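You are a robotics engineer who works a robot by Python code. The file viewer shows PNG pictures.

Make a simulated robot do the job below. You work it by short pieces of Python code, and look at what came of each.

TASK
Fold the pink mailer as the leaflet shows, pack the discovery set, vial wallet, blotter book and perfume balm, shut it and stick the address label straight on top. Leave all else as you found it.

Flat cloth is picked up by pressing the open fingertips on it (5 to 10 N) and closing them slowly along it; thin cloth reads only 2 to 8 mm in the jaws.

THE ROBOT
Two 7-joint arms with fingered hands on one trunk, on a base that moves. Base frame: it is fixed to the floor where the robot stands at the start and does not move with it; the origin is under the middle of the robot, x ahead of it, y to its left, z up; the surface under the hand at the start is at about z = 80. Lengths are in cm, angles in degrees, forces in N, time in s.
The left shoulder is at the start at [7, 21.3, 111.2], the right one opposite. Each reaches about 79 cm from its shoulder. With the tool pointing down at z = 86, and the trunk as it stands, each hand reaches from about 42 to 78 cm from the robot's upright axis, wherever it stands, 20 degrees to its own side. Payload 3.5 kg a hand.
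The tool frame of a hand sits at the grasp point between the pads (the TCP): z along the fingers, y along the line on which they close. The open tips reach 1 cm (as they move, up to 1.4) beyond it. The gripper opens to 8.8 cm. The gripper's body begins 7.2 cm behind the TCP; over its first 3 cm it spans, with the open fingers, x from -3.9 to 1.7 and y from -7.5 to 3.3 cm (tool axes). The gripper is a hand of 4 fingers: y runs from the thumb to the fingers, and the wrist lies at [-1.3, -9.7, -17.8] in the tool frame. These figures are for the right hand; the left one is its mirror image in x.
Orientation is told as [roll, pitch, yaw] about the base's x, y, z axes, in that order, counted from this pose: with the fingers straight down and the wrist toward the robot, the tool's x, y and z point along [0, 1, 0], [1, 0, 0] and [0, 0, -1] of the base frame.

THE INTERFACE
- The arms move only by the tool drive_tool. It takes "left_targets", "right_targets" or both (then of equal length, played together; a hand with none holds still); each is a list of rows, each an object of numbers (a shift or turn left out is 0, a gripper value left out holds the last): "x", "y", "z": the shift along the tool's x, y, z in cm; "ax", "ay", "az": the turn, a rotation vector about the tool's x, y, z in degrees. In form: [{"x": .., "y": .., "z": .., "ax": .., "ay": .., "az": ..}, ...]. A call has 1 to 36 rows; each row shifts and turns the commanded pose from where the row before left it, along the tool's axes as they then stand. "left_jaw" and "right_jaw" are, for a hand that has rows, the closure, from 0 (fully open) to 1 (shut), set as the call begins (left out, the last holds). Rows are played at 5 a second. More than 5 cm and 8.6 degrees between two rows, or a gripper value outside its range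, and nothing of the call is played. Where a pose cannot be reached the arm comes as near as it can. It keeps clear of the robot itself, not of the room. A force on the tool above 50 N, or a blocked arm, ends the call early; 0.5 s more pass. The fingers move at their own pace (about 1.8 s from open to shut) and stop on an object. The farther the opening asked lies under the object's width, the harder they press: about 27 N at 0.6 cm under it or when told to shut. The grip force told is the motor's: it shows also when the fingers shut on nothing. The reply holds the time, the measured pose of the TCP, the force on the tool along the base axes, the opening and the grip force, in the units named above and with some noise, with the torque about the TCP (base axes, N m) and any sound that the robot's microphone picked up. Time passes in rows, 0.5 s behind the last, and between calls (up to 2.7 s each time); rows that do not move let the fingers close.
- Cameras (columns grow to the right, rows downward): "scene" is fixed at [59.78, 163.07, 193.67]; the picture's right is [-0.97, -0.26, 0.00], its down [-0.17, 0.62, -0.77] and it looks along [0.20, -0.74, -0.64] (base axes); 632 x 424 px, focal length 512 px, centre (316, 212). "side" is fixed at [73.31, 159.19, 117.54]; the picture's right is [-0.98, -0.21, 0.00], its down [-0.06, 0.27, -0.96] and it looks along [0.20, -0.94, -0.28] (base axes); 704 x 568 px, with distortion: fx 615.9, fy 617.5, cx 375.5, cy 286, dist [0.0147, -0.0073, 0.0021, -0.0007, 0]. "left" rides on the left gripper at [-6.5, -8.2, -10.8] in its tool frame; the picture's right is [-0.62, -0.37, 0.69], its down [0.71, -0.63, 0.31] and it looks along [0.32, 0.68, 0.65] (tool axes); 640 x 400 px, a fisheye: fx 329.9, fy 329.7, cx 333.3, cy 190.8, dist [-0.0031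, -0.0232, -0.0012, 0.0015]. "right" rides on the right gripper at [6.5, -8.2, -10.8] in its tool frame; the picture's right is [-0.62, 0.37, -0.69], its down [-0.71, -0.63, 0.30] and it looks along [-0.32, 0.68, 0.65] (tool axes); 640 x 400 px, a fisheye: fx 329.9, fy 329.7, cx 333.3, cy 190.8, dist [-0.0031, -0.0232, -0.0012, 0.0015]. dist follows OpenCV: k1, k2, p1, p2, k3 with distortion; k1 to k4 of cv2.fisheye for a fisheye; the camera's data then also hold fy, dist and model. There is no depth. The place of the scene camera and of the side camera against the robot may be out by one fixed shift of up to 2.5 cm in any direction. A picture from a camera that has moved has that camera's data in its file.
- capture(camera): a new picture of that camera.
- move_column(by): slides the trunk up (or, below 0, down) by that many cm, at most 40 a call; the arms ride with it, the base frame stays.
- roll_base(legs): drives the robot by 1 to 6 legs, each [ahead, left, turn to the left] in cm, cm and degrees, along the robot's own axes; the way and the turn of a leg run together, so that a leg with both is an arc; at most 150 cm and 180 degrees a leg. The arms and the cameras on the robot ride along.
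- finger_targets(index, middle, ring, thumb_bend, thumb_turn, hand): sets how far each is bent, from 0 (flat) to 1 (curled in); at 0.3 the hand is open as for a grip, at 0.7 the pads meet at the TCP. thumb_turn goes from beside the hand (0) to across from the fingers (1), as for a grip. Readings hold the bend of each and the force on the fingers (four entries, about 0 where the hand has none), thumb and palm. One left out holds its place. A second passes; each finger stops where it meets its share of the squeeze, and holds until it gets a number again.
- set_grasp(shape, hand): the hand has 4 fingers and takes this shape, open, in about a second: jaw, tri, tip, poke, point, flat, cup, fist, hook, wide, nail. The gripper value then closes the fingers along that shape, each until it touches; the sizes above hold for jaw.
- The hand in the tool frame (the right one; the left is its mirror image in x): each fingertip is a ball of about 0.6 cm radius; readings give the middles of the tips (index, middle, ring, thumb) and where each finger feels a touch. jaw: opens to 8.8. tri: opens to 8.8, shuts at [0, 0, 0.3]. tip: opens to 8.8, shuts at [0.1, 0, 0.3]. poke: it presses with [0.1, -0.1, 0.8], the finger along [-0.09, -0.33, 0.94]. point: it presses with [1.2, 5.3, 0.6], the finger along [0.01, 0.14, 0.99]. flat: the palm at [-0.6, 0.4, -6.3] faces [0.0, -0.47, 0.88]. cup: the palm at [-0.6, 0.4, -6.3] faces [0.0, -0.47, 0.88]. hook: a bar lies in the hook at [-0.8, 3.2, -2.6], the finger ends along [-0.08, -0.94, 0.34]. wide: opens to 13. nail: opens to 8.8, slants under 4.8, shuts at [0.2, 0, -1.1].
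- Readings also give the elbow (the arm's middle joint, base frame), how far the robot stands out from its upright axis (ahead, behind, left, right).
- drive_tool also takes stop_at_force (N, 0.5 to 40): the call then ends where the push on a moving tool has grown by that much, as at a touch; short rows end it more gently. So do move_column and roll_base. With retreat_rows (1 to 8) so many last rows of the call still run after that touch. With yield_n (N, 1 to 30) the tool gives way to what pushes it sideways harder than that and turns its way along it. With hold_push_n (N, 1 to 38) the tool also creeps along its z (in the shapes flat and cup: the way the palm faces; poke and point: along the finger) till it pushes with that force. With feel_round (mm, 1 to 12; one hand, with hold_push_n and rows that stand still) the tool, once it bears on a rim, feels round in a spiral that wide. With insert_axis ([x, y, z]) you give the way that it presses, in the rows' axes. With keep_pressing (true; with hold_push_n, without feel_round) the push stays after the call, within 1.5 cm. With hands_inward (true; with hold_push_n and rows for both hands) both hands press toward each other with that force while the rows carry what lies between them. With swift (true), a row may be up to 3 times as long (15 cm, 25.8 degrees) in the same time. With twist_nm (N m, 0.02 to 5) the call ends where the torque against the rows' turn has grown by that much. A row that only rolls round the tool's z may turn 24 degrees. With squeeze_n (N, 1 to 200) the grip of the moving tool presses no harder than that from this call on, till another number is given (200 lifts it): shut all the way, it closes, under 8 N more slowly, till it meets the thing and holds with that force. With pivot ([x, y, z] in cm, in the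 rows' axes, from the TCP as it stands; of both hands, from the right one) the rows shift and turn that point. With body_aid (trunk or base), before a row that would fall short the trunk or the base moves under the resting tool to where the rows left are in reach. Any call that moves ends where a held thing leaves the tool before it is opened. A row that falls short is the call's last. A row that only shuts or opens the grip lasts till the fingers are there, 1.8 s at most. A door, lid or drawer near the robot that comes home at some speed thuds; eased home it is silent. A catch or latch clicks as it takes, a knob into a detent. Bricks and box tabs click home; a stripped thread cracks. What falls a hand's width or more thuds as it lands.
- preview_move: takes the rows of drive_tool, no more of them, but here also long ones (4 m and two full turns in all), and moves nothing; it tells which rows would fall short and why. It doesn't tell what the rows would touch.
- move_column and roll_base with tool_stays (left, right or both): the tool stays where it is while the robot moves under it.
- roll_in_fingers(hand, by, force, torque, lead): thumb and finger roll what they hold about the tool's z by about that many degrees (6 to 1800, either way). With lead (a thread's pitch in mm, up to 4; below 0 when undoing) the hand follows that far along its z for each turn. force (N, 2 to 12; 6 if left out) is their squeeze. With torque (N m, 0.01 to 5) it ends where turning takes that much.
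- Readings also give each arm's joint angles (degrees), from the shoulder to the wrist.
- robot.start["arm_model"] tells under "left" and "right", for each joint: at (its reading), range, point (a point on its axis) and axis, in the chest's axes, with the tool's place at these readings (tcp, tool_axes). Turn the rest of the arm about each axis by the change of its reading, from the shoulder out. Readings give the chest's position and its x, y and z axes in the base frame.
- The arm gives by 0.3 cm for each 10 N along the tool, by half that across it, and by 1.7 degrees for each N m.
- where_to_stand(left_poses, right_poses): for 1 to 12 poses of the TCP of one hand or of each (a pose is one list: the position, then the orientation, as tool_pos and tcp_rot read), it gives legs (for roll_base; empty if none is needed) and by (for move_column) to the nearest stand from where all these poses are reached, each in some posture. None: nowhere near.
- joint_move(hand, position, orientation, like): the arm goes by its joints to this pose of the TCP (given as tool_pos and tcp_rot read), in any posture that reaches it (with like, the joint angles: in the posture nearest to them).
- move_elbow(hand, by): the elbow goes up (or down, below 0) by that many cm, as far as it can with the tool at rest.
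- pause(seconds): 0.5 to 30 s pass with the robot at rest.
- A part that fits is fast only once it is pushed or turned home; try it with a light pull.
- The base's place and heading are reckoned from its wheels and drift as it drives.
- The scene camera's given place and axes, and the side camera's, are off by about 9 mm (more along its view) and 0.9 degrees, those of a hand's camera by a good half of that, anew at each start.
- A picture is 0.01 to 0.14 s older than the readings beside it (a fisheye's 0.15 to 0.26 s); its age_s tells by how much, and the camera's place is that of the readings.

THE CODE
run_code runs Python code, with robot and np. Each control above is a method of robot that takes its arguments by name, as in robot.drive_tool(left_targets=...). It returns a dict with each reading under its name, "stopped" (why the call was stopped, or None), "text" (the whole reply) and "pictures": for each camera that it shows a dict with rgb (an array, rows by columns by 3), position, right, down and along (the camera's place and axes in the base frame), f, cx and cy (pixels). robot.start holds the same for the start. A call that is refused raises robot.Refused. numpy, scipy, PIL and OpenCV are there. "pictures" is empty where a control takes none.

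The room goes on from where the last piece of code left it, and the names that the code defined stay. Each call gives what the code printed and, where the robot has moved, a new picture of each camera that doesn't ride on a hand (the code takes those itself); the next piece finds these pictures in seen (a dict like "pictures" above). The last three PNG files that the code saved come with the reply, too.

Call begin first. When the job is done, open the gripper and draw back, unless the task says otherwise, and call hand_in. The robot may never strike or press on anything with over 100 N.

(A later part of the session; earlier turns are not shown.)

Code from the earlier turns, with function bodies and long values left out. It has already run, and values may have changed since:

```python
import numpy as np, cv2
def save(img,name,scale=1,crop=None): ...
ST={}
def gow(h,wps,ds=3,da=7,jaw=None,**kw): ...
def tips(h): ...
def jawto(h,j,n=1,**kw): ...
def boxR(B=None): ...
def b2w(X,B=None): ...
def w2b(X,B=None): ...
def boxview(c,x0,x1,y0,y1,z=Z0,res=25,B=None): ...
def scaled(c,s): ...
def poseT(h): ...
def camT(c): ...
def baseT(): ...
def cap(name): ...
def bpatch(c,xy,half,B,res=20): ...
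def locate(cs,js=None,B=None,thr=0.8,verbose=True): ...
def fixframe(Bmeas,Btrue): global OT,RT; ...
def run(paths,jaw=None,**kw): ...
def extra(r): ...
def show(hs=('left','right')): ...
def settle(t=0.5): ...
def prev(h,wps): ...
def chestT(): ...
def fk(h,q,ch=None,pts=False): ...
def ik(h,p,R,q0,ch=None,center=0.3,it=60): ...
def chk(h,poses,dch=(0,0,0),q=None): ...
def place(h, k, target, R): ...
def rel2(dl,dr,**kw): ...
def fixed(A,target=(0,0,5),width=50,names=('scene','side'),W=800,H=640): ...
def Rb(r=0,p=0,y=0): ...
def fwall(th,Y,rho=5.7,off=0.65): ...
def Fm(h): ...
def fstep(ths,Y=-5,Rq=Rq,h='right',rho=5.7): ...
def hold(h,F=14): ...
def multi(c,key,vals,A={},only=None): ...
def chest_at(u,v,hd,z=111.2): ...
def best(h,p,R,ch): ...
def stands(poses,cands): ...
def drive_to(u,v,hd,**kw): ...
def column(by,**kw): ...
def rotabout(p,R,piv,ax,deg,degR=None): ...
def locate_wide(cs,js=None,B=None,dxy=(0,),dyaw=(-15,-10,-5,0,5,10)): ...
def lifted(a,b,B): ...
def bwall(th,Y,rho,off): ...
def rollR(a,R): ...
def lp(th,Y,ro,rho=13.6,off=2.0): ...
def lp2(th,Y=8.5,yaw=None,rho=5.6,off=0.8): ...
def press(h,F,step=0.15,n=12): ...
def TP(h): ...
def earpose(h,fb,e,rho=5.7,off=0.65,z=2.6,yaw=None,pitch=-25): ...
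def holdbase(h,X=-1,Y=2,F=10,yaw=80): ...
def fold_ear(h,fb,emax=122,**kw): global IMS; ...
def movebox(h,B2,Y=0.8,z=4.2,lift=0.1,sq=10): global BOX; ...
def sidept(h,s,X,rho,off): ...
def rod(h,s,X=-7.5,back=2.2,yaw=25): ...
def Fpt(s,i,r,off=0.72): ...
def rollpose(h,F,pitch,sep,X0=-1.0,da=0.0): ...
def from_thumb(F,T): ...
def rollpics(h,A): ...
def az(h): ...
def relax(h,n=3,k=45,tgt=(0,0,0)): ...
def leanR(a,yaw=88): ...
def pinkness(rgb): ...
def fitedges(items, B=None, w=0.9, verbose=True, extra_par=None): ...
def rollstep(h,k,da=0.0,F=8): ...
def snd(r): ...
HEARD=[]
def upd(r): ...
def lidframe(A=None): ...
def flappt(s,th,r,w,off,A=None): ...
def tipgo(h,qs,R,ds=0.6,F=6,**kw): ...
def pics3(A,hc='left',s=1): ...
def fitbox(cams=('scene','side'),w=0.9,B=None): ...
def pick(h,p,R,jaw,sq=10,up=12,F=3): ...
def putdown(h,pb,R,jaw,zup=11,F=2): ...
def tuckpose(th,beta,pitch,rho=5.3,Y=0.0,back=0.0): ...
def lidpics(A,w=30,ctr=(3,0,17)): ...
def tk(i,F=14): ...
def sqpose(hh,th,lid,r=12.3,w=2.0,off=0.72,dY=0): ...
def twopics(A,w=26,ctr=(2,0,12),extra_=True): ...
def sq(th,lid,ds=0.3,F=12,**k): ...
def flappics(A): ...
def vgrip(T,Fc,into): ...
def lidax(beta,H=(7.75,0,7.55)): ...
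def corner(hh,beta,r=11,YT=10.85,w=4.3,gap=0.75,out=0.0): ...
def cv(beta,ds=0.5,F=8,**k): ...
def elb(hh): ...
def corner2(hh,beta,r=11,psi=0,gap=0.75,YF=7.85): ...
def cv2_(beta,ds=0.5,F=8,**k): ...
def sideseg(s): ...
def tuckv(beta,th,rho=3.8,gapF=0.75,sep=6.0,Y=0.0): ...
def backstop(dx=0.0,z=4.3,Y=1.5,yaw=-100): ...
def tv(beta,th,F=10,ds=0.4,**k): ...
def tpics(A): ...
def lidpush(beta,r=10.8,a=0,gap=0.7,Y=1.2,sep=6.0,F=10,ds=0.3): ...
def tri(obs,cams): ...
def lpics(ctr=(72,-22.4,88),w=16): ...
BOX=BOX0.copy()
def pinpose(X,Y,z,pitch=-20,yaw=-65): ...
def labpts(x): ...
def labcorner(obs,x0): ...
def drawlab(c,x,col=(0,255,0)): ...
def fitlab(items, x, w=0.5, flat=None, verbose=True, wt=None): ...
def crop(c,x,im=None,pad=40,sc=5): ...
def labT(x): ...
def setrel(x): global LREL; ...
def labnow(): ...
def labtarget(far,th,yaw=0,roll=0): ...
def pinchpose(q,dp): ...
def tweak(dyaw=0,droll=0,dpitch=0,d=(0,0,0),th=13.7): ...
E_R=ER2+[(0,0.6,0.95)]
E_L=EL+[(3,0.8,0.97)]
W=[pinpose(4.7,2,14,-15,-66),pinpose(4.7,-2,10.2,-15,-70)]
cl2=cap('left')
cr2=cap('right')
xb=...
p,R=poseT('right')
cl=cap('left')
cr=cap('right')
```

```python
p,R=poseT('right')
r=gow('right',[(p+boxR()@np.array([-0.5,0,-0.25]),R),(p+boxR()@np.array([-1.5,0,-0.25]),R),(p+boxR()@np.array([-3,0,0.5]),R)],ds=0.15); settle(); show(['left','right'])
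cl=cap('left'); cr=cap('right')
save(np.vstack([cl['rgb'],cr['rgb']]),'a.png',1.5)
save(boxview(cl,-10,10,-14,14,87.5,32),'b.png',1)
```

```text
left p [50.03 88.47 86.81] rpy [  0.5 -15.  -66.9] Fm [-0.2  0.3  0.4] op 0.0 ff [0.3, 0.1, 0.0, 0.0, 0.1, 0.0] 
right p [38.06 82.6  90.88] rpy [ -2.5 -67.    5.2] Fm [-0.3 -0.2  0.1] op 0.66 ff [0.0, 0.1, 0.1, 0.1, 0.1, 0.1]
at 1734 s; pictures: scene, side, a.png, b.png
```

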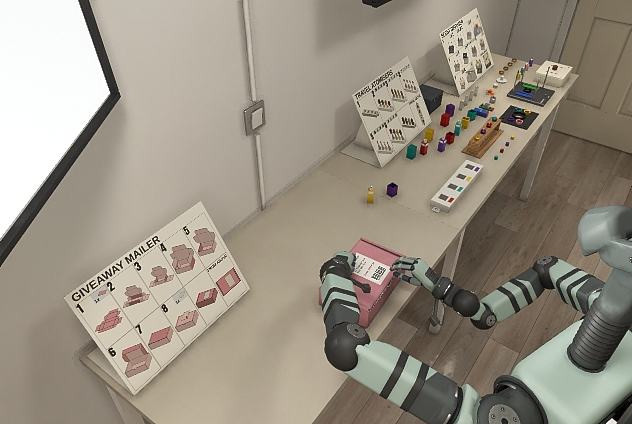

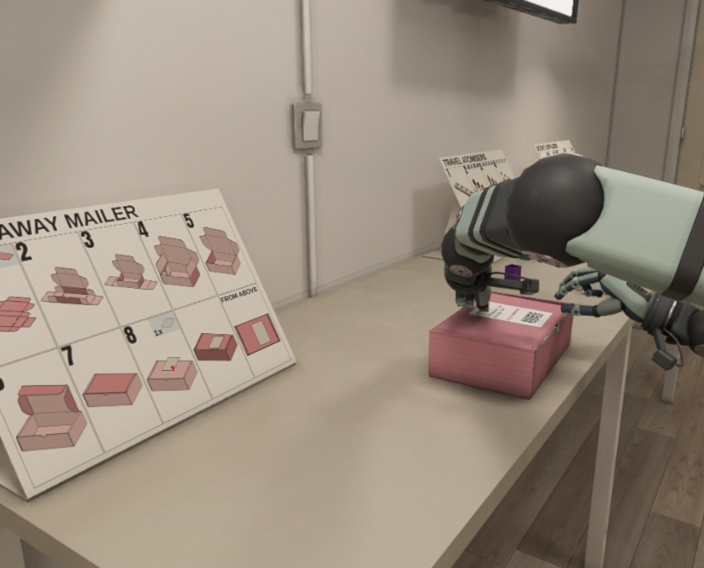

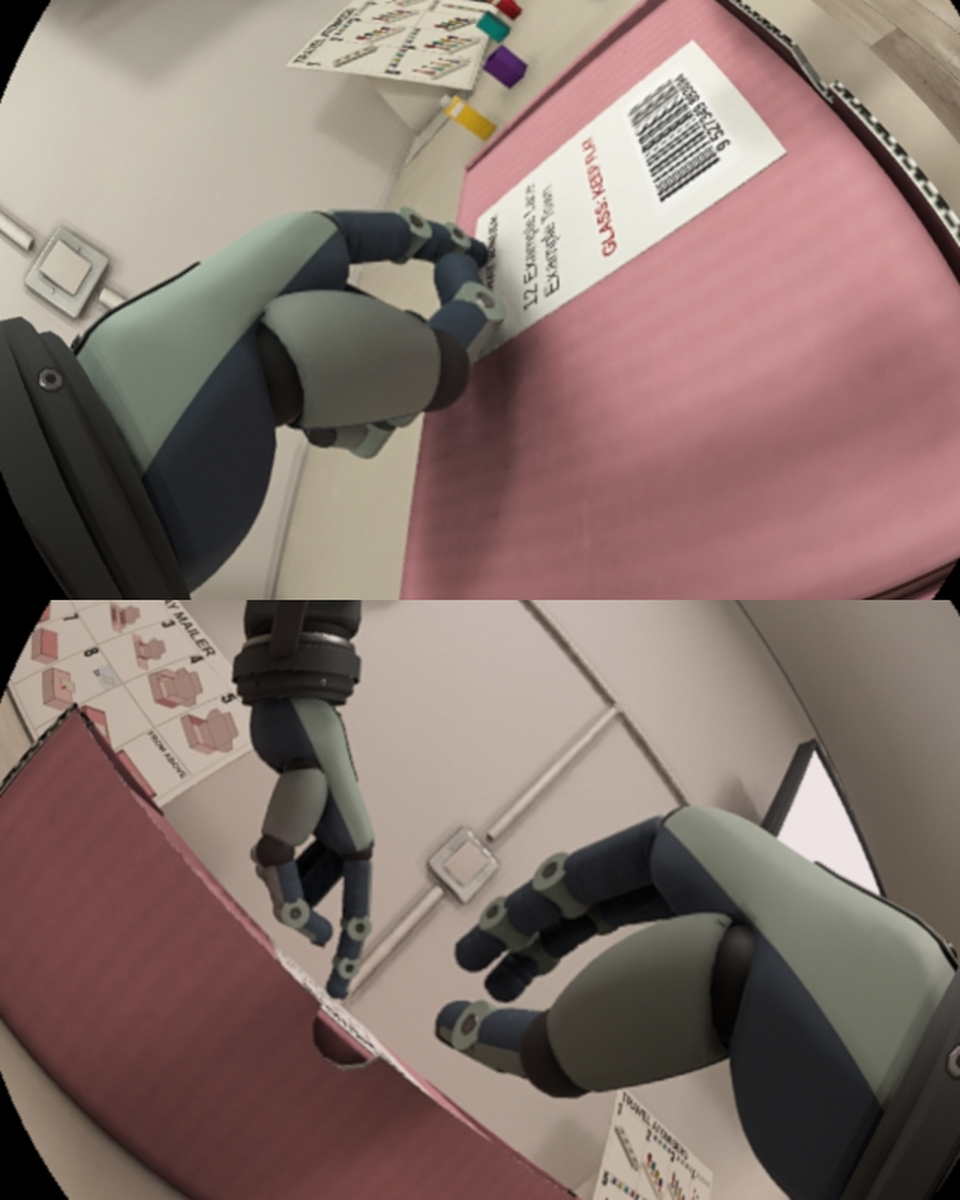

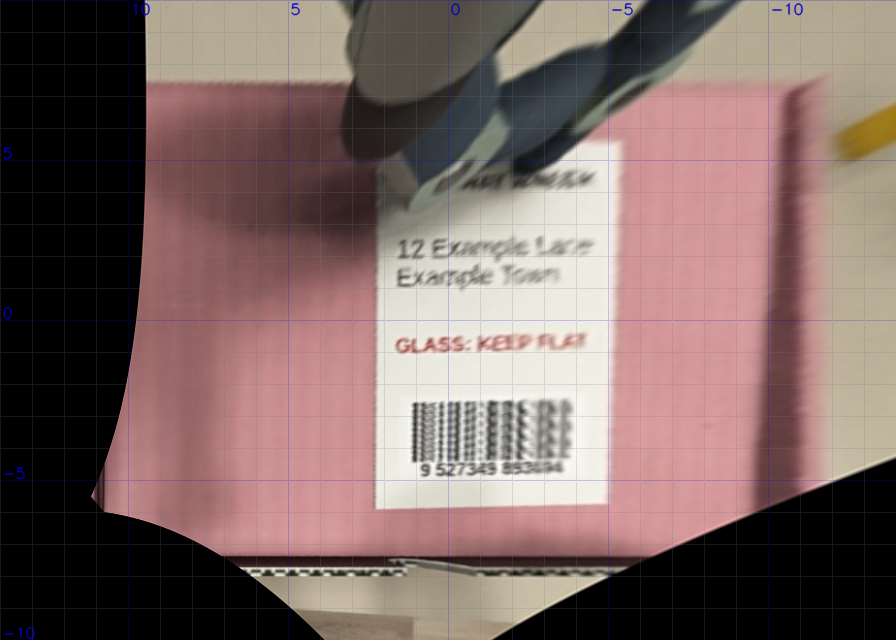

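```python
p,R=poseT('left')
gow('left',[(p+[0,0,1.0],R)],ds=0.3)
p,R=poseT('right'); gow('right',[(p+boxR()@np.array([-3,-3,6]),R),(b2w([-10,-14,22]),Rb(0,-45,15))],ds=2,da=5)
W=[pinpose(4.7,0,15,-15,-68),pinpose(6,3,22,5,-60)]
if prev('left',W): gow('left',W,ds=2)
settle(); cl=cap('left'); cr=cap('right'); cs=cap('scene')
print(w2b(cl['position']),w2b(cr['position']))
save(np.vstack([cl['rgb'],cr['rgb']]),'a.png',1.5)
save(np.vstack([boxview(cl,-10,10,-14,14,87.45,32),boxview(cs,-10,10,-14,14,87.45,32)]),'b.png',1)
```

```text
PREV every row is in reach
[-4.82 10.89 33.8 ] [-24.1 -11.1  24. ]
at 1742 s; pictures: scene, side, a.png, b.png
```

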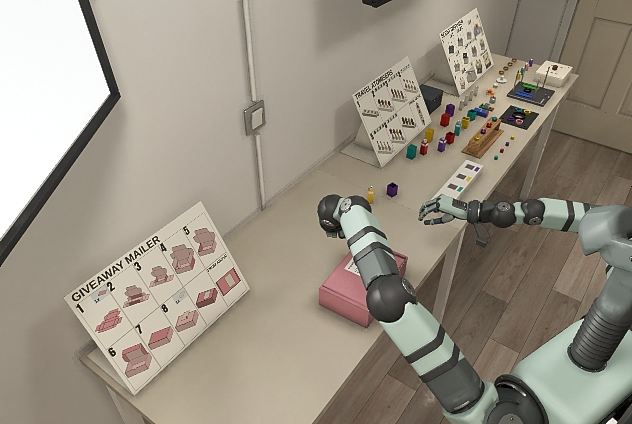

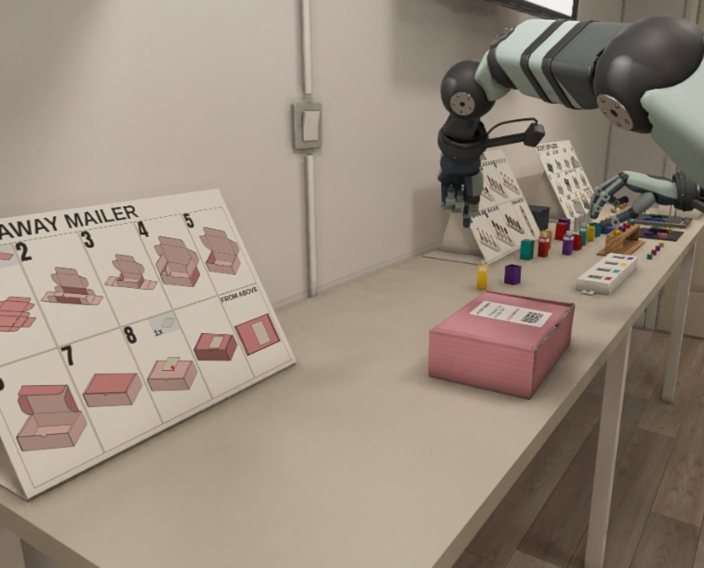

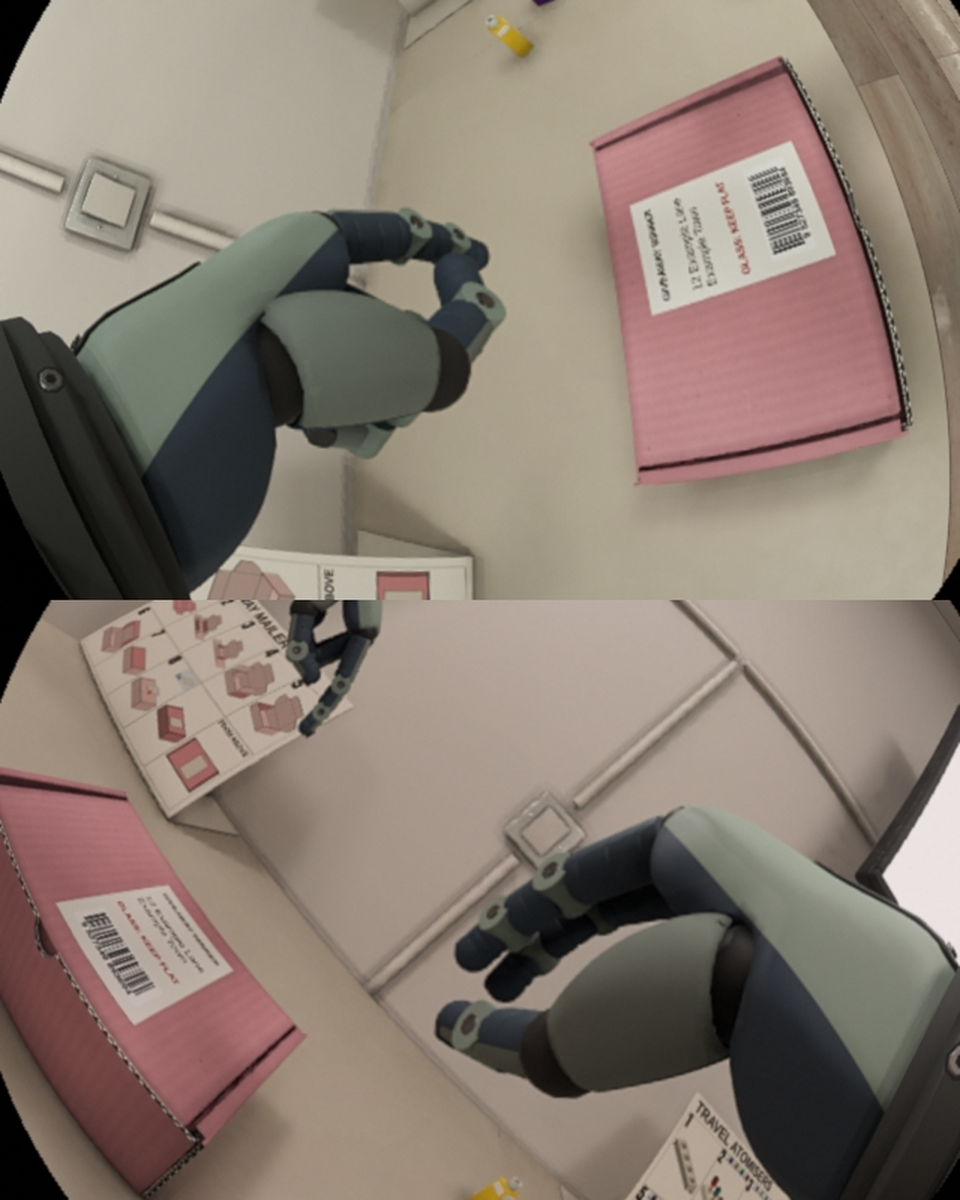

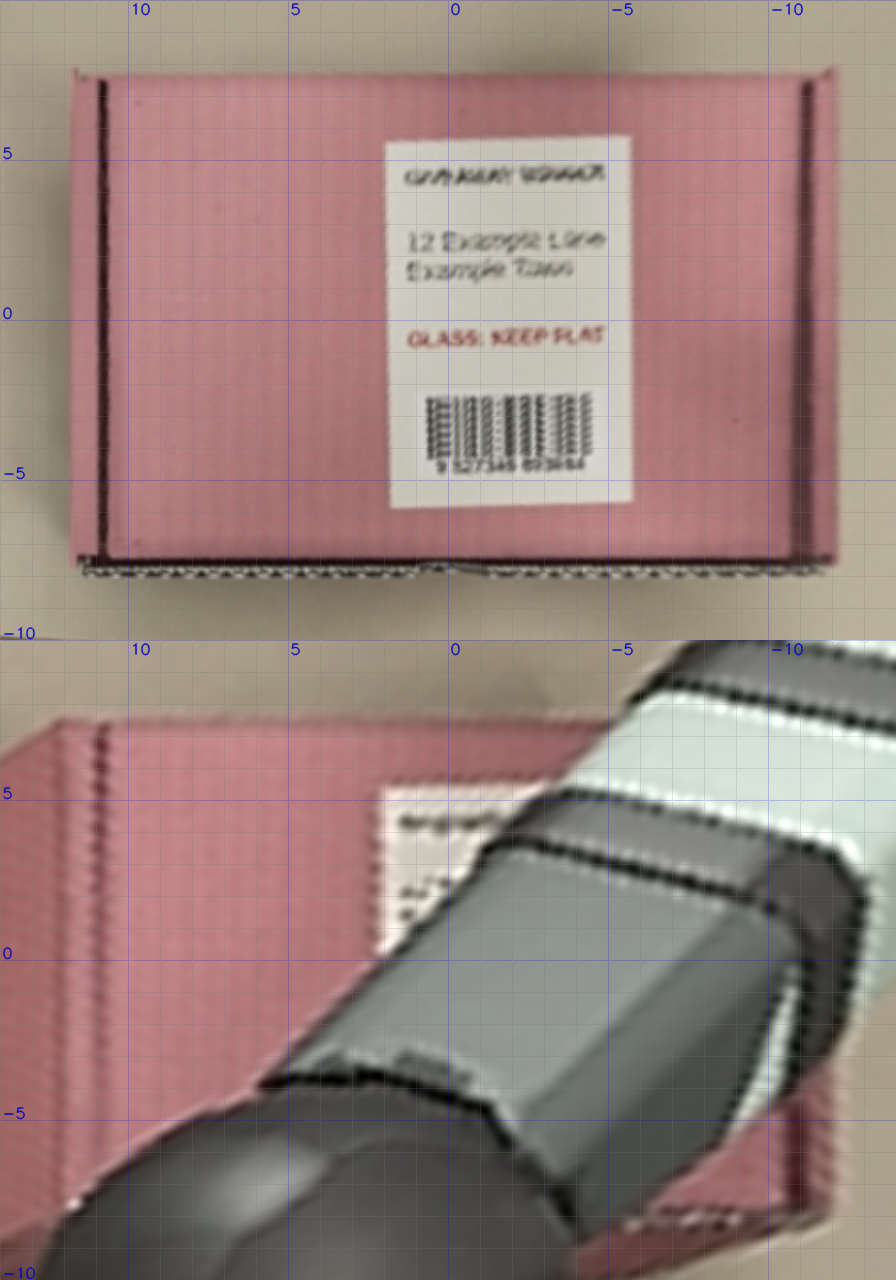

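```python
EA=[(i,0.05,0.95) for i in range(4)]
xl0=fitlab([(cl,BOX,EA),(cr,BOX,EA)],[-0.05,-1.9,7.45,0,0,1.3],w=0.35); print(labpts(xl0))
def dab(X,Y,F=5,zmin=7.2,hold=1.0,pitch=-10,yaw=-62):
    p,R=pinpose(X,Y,9.6,pitch,yaw)
    gow('left',[(p,R)],ds=1.5); settle()
    gow('left',[pinpose(X,Y,8.5,pitch,yaw)],ds=0.4); settle()
    log=[]
    for i in range(12):
        f=Fm('left')[2]; z=w2b(tips('left'))[0][2]; log.append((round(z,2),round(f,1)))
        if f>=F or z<zmin: break
        upd(robot.drive_tool(left_targets=[dict(zip('xyz',map(float,poseT('left')[1].T@np.array([0,0,-np.clip((F-f)/18,0.12,0.25)]))))])); settle()
    settle(hold); print((X,Y),[(float(a),float(b)) for a,b in log],Fm('left').round(1))
    c=cap('left')
    p,R=poseT('left'); gow('left',[(p+[0,0,1.8],R)],ds=0.6)
    return c
gow('left',[pinpose(0,-1.9,13,-10,-62)],ds=2)
c_=dab(0,-1.9,6)
save(c_['rgb'],'a.png',1.5)
```

```text
lab [-0.14 -1.85  7.51  0.   -2.05  1.47] n 132 med 0.041
[[-5.89  1.84  7.3 ]
 [ 5.43  2.13  7.71]
 [ 5.62 -5.54  7.71]
 [-5.7  -5.83  7.3 ]]
(0, -1.9) [(8.51, 0.6), (8.22, 0.2), (7.99, 0.3), (7.89, 1.8), (7.91, 3.4), (7.79, 5.1), (7.73, 6.7)] [-0.4  0.2  6.2]
at 1756 s; pictures: scene, side, a.png
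```

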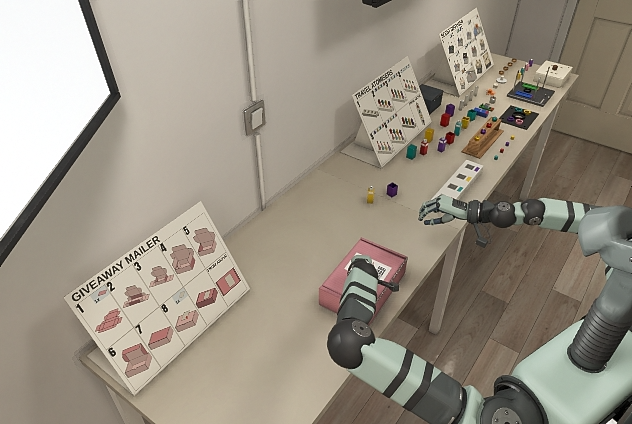

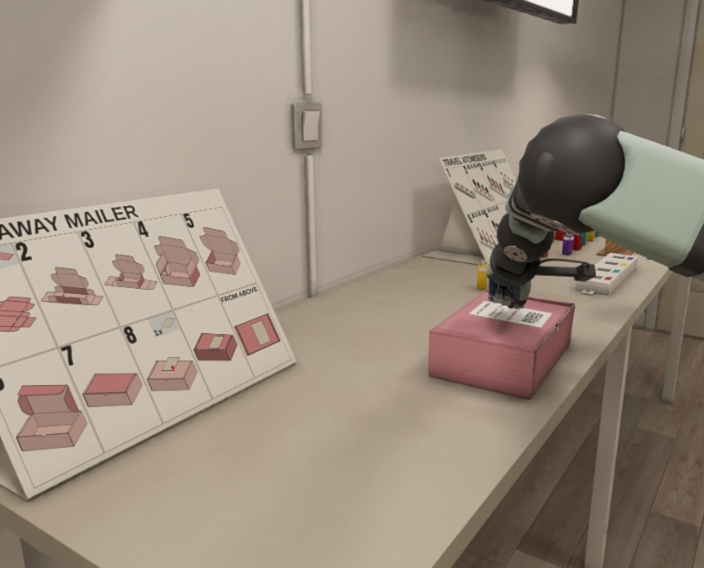

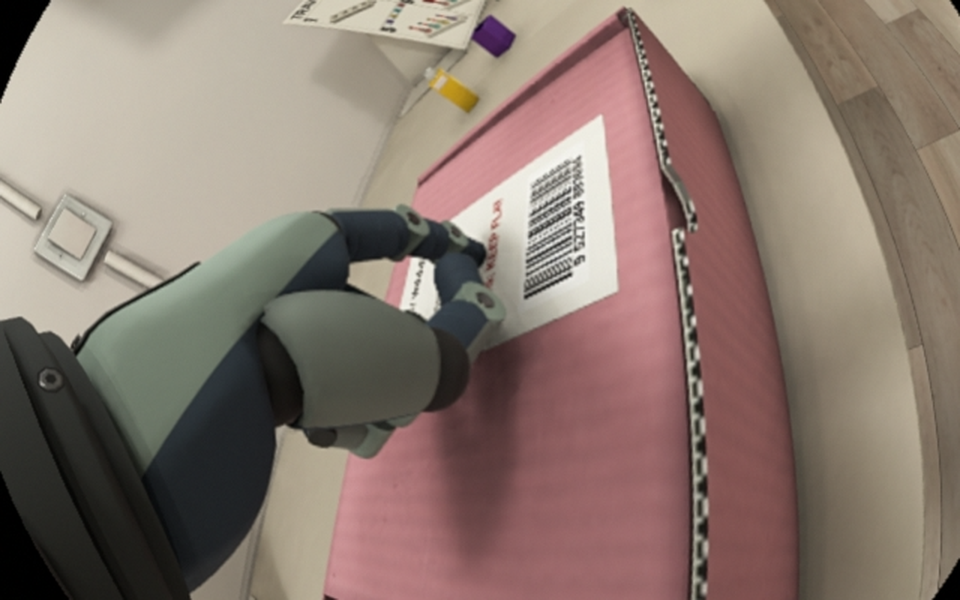

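```python
for X,Y in [(4.3,-1.9),(4.4,0.9),(4.5,-4.5),(0,-4.6),(-4.5,-4.7),(-4.5,-1.9),(-4.6,0.7),(0,0.8)]:
    c_=dab(X,Y,5.5,zmin=7.1,hold=0.7)
W=[pinpose(3,1,15,-5,-62),pinpose(6,3,22,5,-60)]
if prev('left',W): gow('left',W,ds=2)
settle(); cl=cap('left'); cr=cap('right'); cs=cap('scene')
xl1=fitlab([(cl,BOX,EA),(cr,BOX,EA)],xl0,w=0.35); print(labpts(xl1))
save(np.vstack([cl['rgb'],cr['rgb']]),'a.png',1.5)
save(boxview(cl,-10,10,-14,14,87.45,32),'b.png',1)
```

```text
(4.3, -1.9) [(8.49, -0.1), (8.13, -0.1), (8.16, 0.4), (7.96, 2.8), (7.92, 3.5), (7.93, 4.3), (7.82, 5.7)] [-0.3  1.   6.3]
(4.4, 0.9) [(8.62, 0.3), (8.33, -0.1), (7.91, 1.3), (7.99, 3.1), (8.07, 3.9), (7.99, 5.1), (7.7, 7.2)] [-0.  -0.2  7. ]
(4.5, -4.5) [(8.58, 0.3), (8.31, 0.1), (8.02, 0.3), (8.04, 2.0), (7.95, 3.8), (7.89, 4.7), (7.87, 5.9)] [-0.1  0.3  6. ]
(0, -4.6) [(8.55, 0.1), (8.29, 0.3), (7.97, -0.2), (7.87, 1.4), (7.92, 2.7), (7.8, 4.2), (7.74, 5.5), (7.78, 7.3)] [-0.2  0.1  7.1]
(-4.5, -4.7) [(8.27, 0.4), (7.92, -0.2), (7.8, 0.0), (7.7, 1.4), (7.65, 3.8), (7.49, 4.1), (7.53, 5.6)] [-0.3  0.9  5.9]
(-4.5, -1.9) [(8.55, -0.2), (8.39, 0.3), (8.25, 0.0), (7.79, 0.0), (7.77, 1.5), (7.5, 4.6), (7.56, 4.9), (7.59, 6.2)] [-0.9  0.8  6.5]
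(-4.6, 0.7) [(8.39, 0.3), (8.24, 0.4), (7.91, 0.0), (7.72, 1.6), (7.81, 3.3), (7.71, 4.2), (7.58, 6.0)] [-0.6  0.   5.7]
(0, 0.8) [(8.65, -0.4), (8.3, 0.0), (8.0, 0.1), (7.77, 1.2), (7.72, 2.5), (7.73, 5.7)] [-0.5  0.1  5. ]
PREV every row is in reach
lab [-0.05 -1.78  7.4   0.24 -2.28  1.5 ] n 132 med 0.02
[[-5.81  1.9   7.19]
 [ 5.5   2.2   7.64]
 [ 5.71 -5.47  7.61]
 [-5.61 -5.76  7.16]]
at 1851 s; pictures: scene, side, a.png, b.png
```

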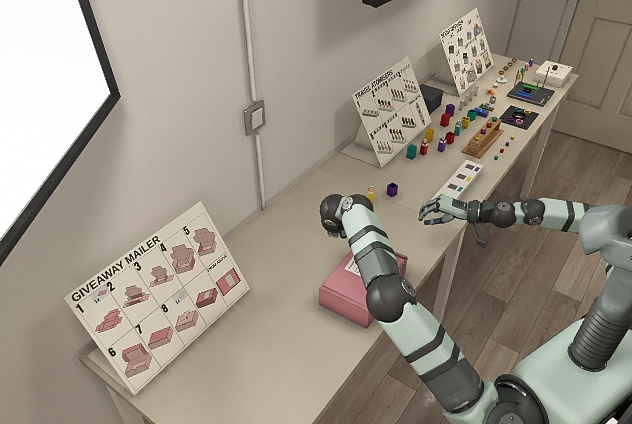

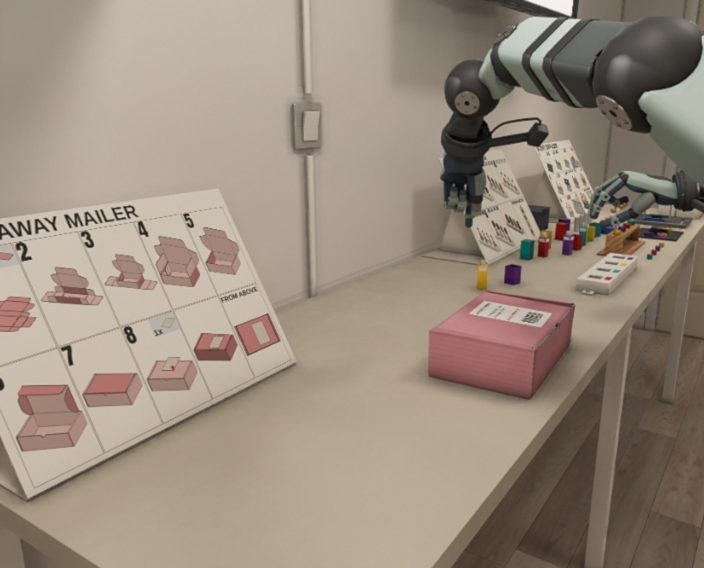

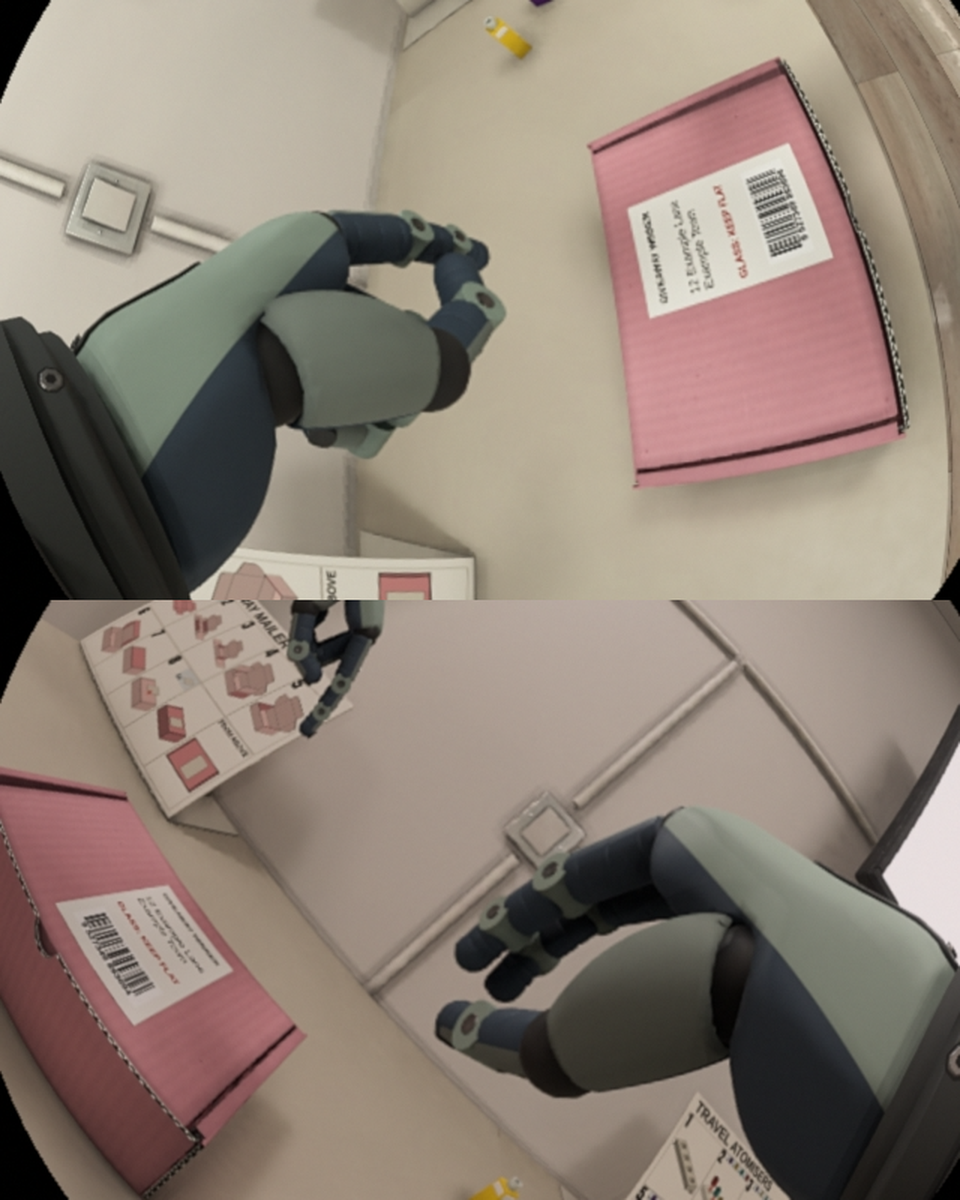

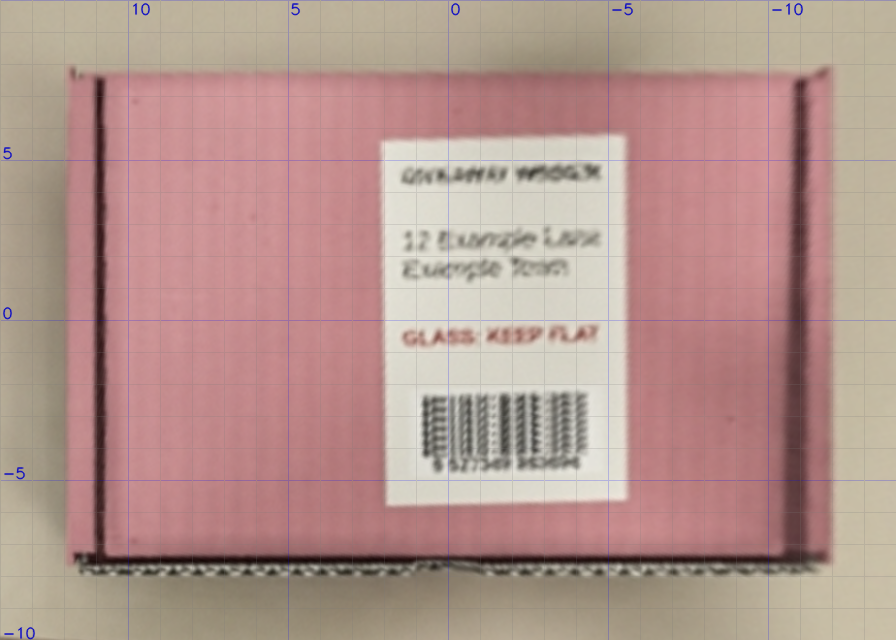

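```python
cr0=cr
def down_on(X,Y,F=5,pitch=-10,yaw=-62):
    gow('left',[pinpose(X,Y,10,pitch,yaw)],ds=2); gow('left',[pinpose(X,Y,8.3,pitch,yaw)],ds=0.4); settle()
    for i in range(12):
        f=Fm('left')[2]; z=w2b(tips('left'))[0][2]
        if f>=F or z<7.1: break
        upd(robot.drive_tool(left_targets=[dict(zip('xyz',map(float,poseT('left')[1].T@np.array([0,0,-np.clip((F-f)/18,0.12,0.25)]))))])); settle()
def slide(d,n):
    v=poseT('left')[1].T@boxR()@np.array(d,float)/n
    r=upd(robot.drive_tool(left_targets=[dict(zip('xyz',map(float,v)))]*n)); extra(r); print(w2b(tips('left'))[0],Fm('left').round(1)); return r
gow('left',[pinpose(-2,-2,14,-10,-62)],ds=2)
down_on(-4.5,-3,4); print(w2b(tips('left'))[0],Fm('left').round(1))
slide([0,0.6,0],4); settle(); show(['left'])
cr1=cap('right')
slide([0,0.6,0],4); settle(); show(['left'])
cr2=cap('right')
save(np.hstack([boxview(c,-10,9,-9,5,87.45,32) for c in (cr0,cr2)]),'a.png',1.2)
```

```text
[-4.35 -3.2   7.52] [-0.4  0.5  5.2]
[-4.45 -2.62  7.64] [-0.2 -2.7  4.5]
left p [40.11 87.3  86.66] rpy [  0.3 -10.6 -58.4] Fm [-0.1 -2.6  4.7] op 0.0 ff [5.0, 0.0, 0.0, 0.0, 0.0, 0.1] [[-1.24, 5.25, 0.28], None, None, None]
[-4.46 -2.17  7.59] [-0.3 -3.3  5.8]
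left p [40.   87.73 86.66] rpy [  0.2 -10.5 -58.4] Fm [ 0.1 -3.   5.7] op 0.0 ff [5.8, 0.0, 0.0, 0.1, 0.1, 0.0] [[-1.14, 5.34, 0.18], None, None, None]
at 1866 s; pictures: scene, side, a.png
```

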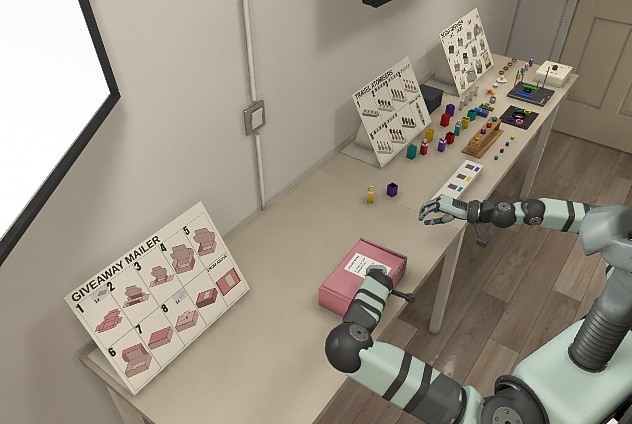

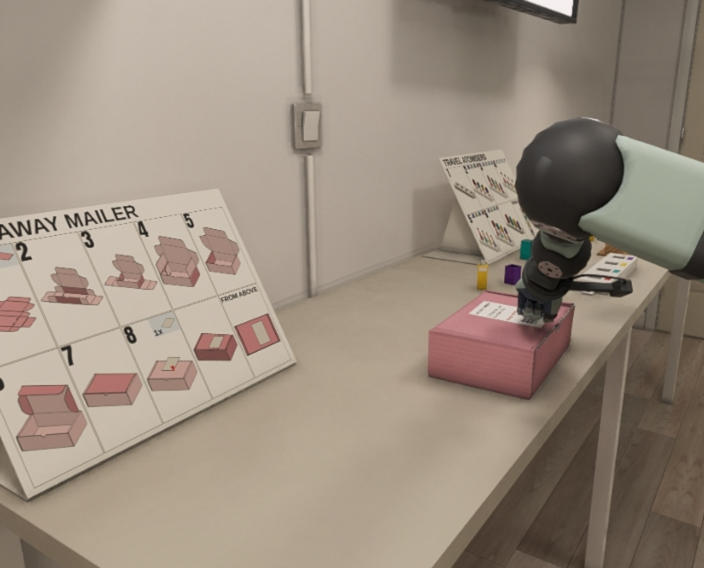

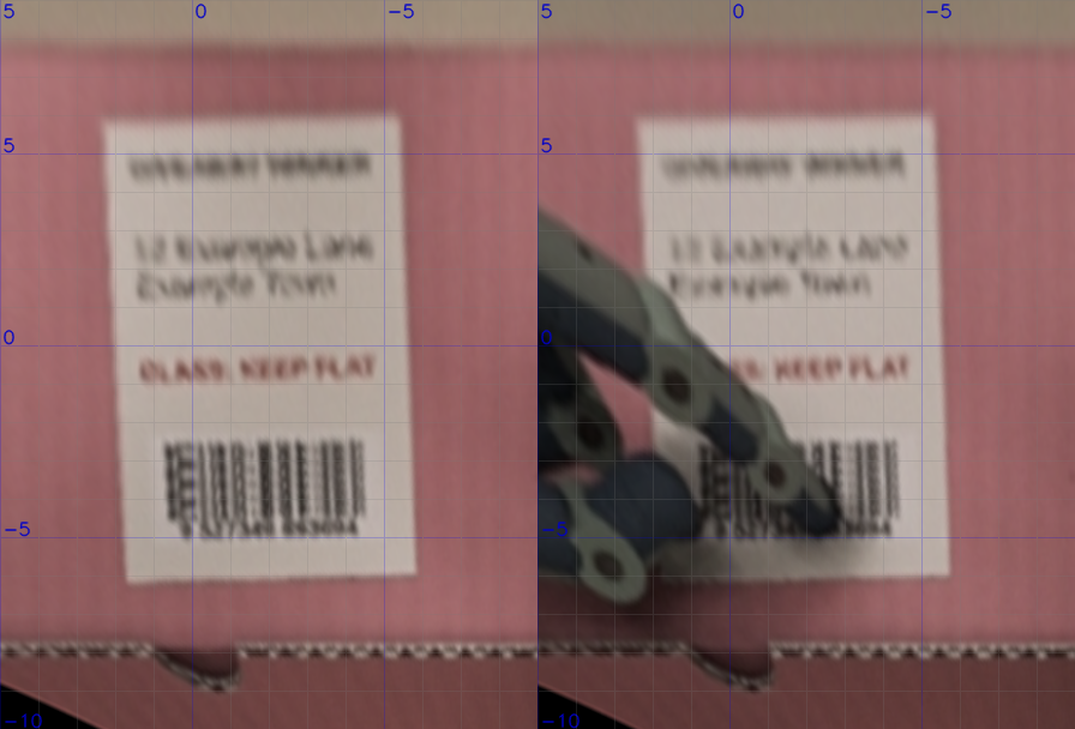

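```python
def lift(d=1.6):
    p,R=poseT('left'); gow('left',[(p+[0,0,d],R)],ds=0.6)
lift()
for k,X in enumerate([-4.6,-2.3,0,2.3,4.5]):
    y0,y1=((0.9,-4.7) if k%2==0 else (-4.6,1.0))
    down_on(X,y0,3.8)
    slide([0,y1-y0,0],14); lift()
dab(0,-1.9,9.5,zmin=7.2,hold=2.0)
W=[pinpose(3,1,15,-5,-62),pinpose(6,3,22,5,-60)]
if prev('left',W): gow('left',W,ds=2)
settle(); cl=cap('left'); cr=cap('right')
print(fitbox(('side',)))
xl2=fitlab([(cl,BOX,EA),(cr,BOX,EA)],xl1,w=0.45); print(labpts(xl2))
save(np.vstack([cl['rgb'],cr['rgb']]),'a.png',1.5)
save(boxview(cl,-10,10,-14,14,87.45,32),'b.png',1)
```

```text
[-4.63 -4.63  7.66] [-1.4  2.4  7.2]
[-2.32  0.9   7.7 ] [-0.3 -1.2  4.4]
[ 0.05 -4.61  7.77] [-0.9  3.   5.3]
[2.36 0.95 7.78] [ 0.2 -1.3  5. ]
[ 4.61 -4.7   7.79] [0.2 2.1 4.7]
(0, -1.9) [(8.53, 0.3), (8.14, -0.1), (8.11, -0.1), (7.99, 0.8), (7.81, 3.1), (7.96, 5.2), (7.74, 7.1), (7.88, 9.5), (7.77, 9.9)] [ 0.3  0.8 10. ]
PREV every row is in reach
fit [46.17 84.68  3.14] n 53 med 0.014
[46.17 84.68  3.14]
lab [-0.14 -2.    7.4   0.5  -2.14  1.39] n 132 med 0.026
[[-5.89  1.69  7.22]
 [ 5.43  1.97  7.64]
 [ 5.62 -5.7   7.57]
 [-5.7  -5.98  7.15]]
at 1947 s; pictures: scene, side, a.png, b.png
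```

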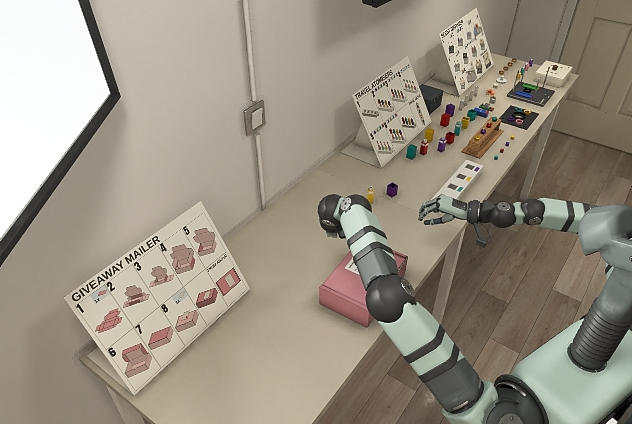

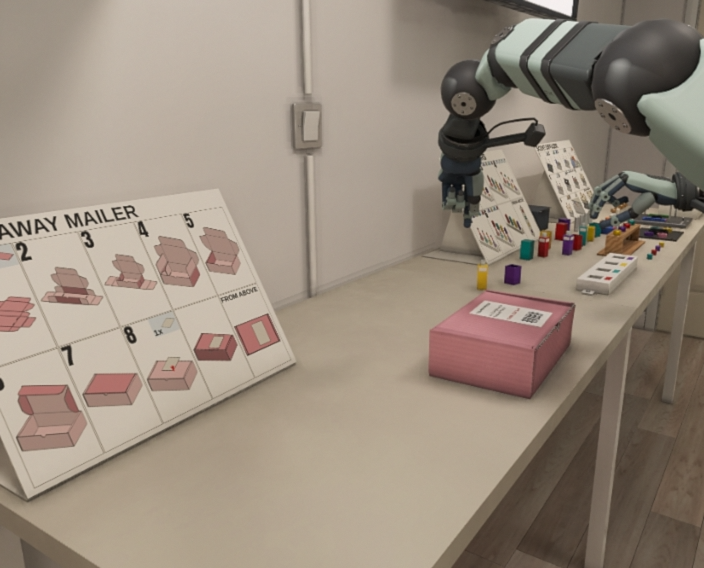

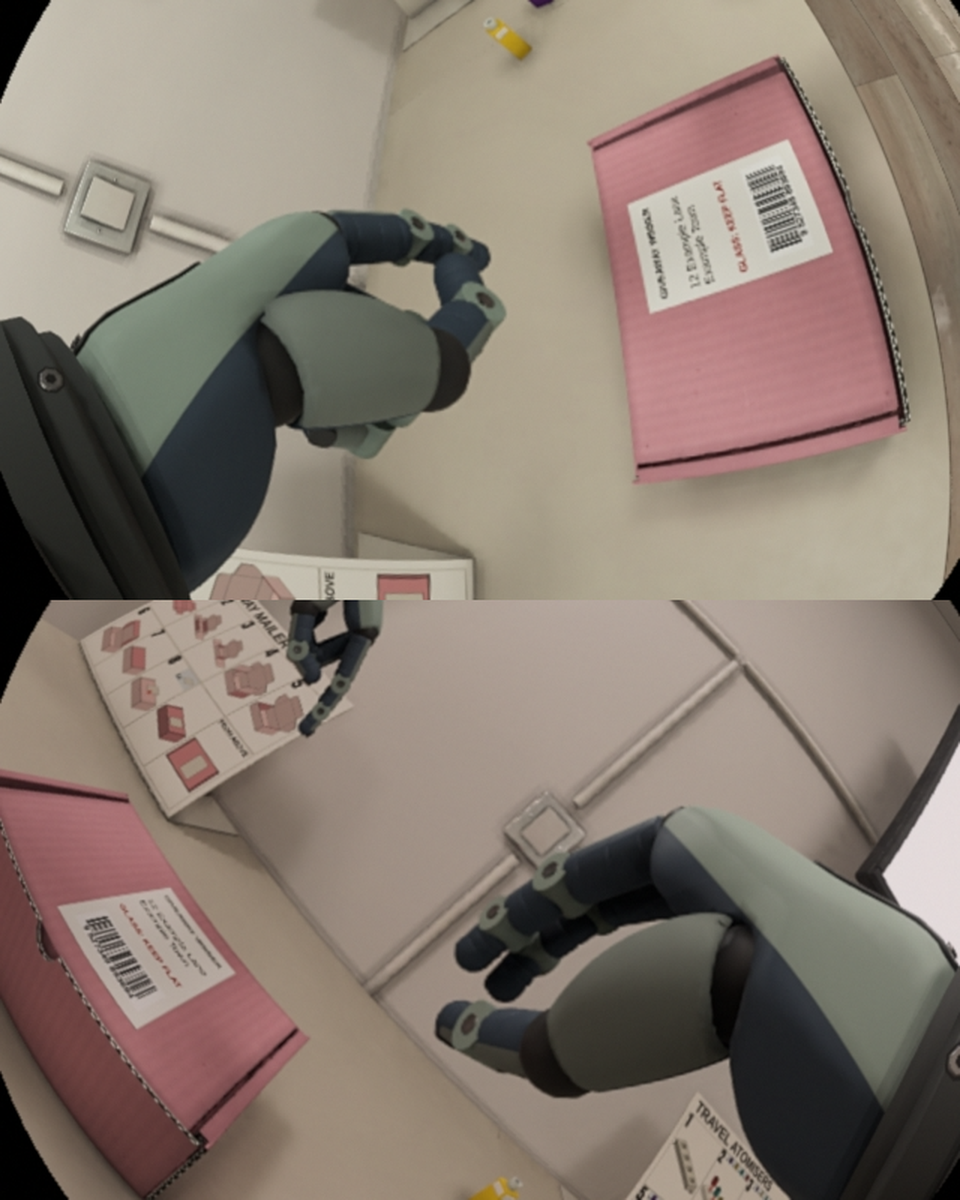

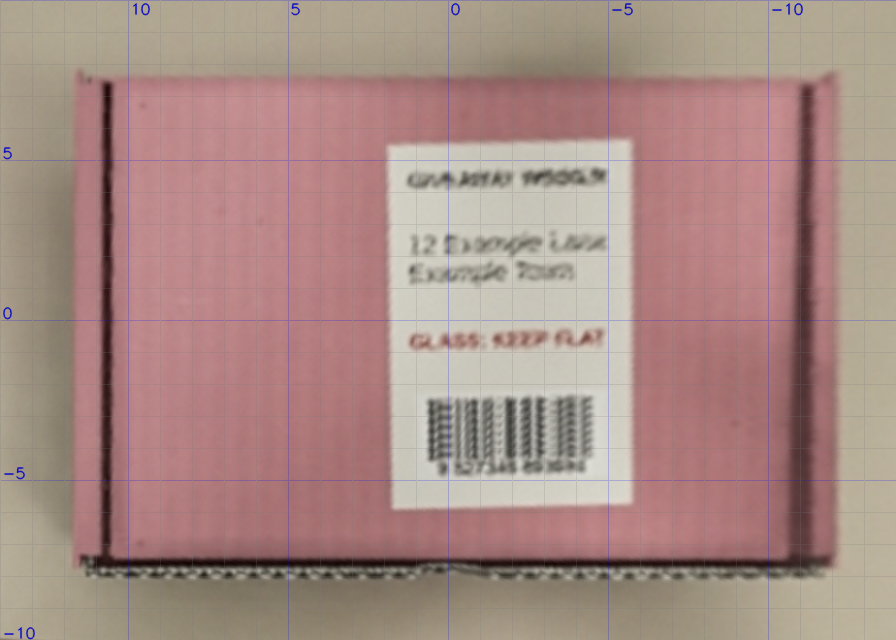

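```python
W=[(b2w([-6,20,27]),Rb(0,-15,-40))]
if prev('left',W): gow('left',W,ds=2)
W=[(b2w([-13,-19,27]),Rb(0,-35,5))]
if prev('right',W): gow('right',W,ds=2)
upd(robot.set_grasp(shape='jaw',hand='left')); upd(robot.set_grasp(shape='jaw',hand='right'))
jawto('left',0.0,1); jawto('right',0.0,1)
drive_to(-35,100,-20)
settle(3); show(['left','right'])
cs=cap('scene'); cd=cap('side')
s0=robot.start['pictures']['scene']['rgb']; d0=robot.start['pictures']['side']['rgb']
save(np.vstack([s0,cs['rgb']]),'a.png',1.5)
save(np.vstack([s0[20:230,340:590],cs['rgb'][20:230,340:590]]),'b.png',3)
save(np.vstack([d0[130:420,400:704],cd['rgb'][130:420,400:704]]),'c.png',2.2)
print(HEARD)
```

```text
PREV every row is in reach
PREV every row is in reach
base [-34.61 100.17 -20.07]
left p [ 18.65 104.56 107.18] rpy [ -0.1 -14.6 -36.5] Fm [ 0.1 -0.   0. ] op 8.24 ff [0.0, 0.1, 0.0, 0.0, 0.0, 0.1] 
right p [ 14.16  65.26 106.93] rpy [  0.2 -34.9   8.8] Fm [-0.1 -0.2 -0.1] op 8.17 ff [0.0, 0.0, 0.1, 0.0, 0.0, 0.1] 
[(1556.5, 'click, click')]
at 1961 s; pictures: scene, side, a.png, b.png, c.png
```

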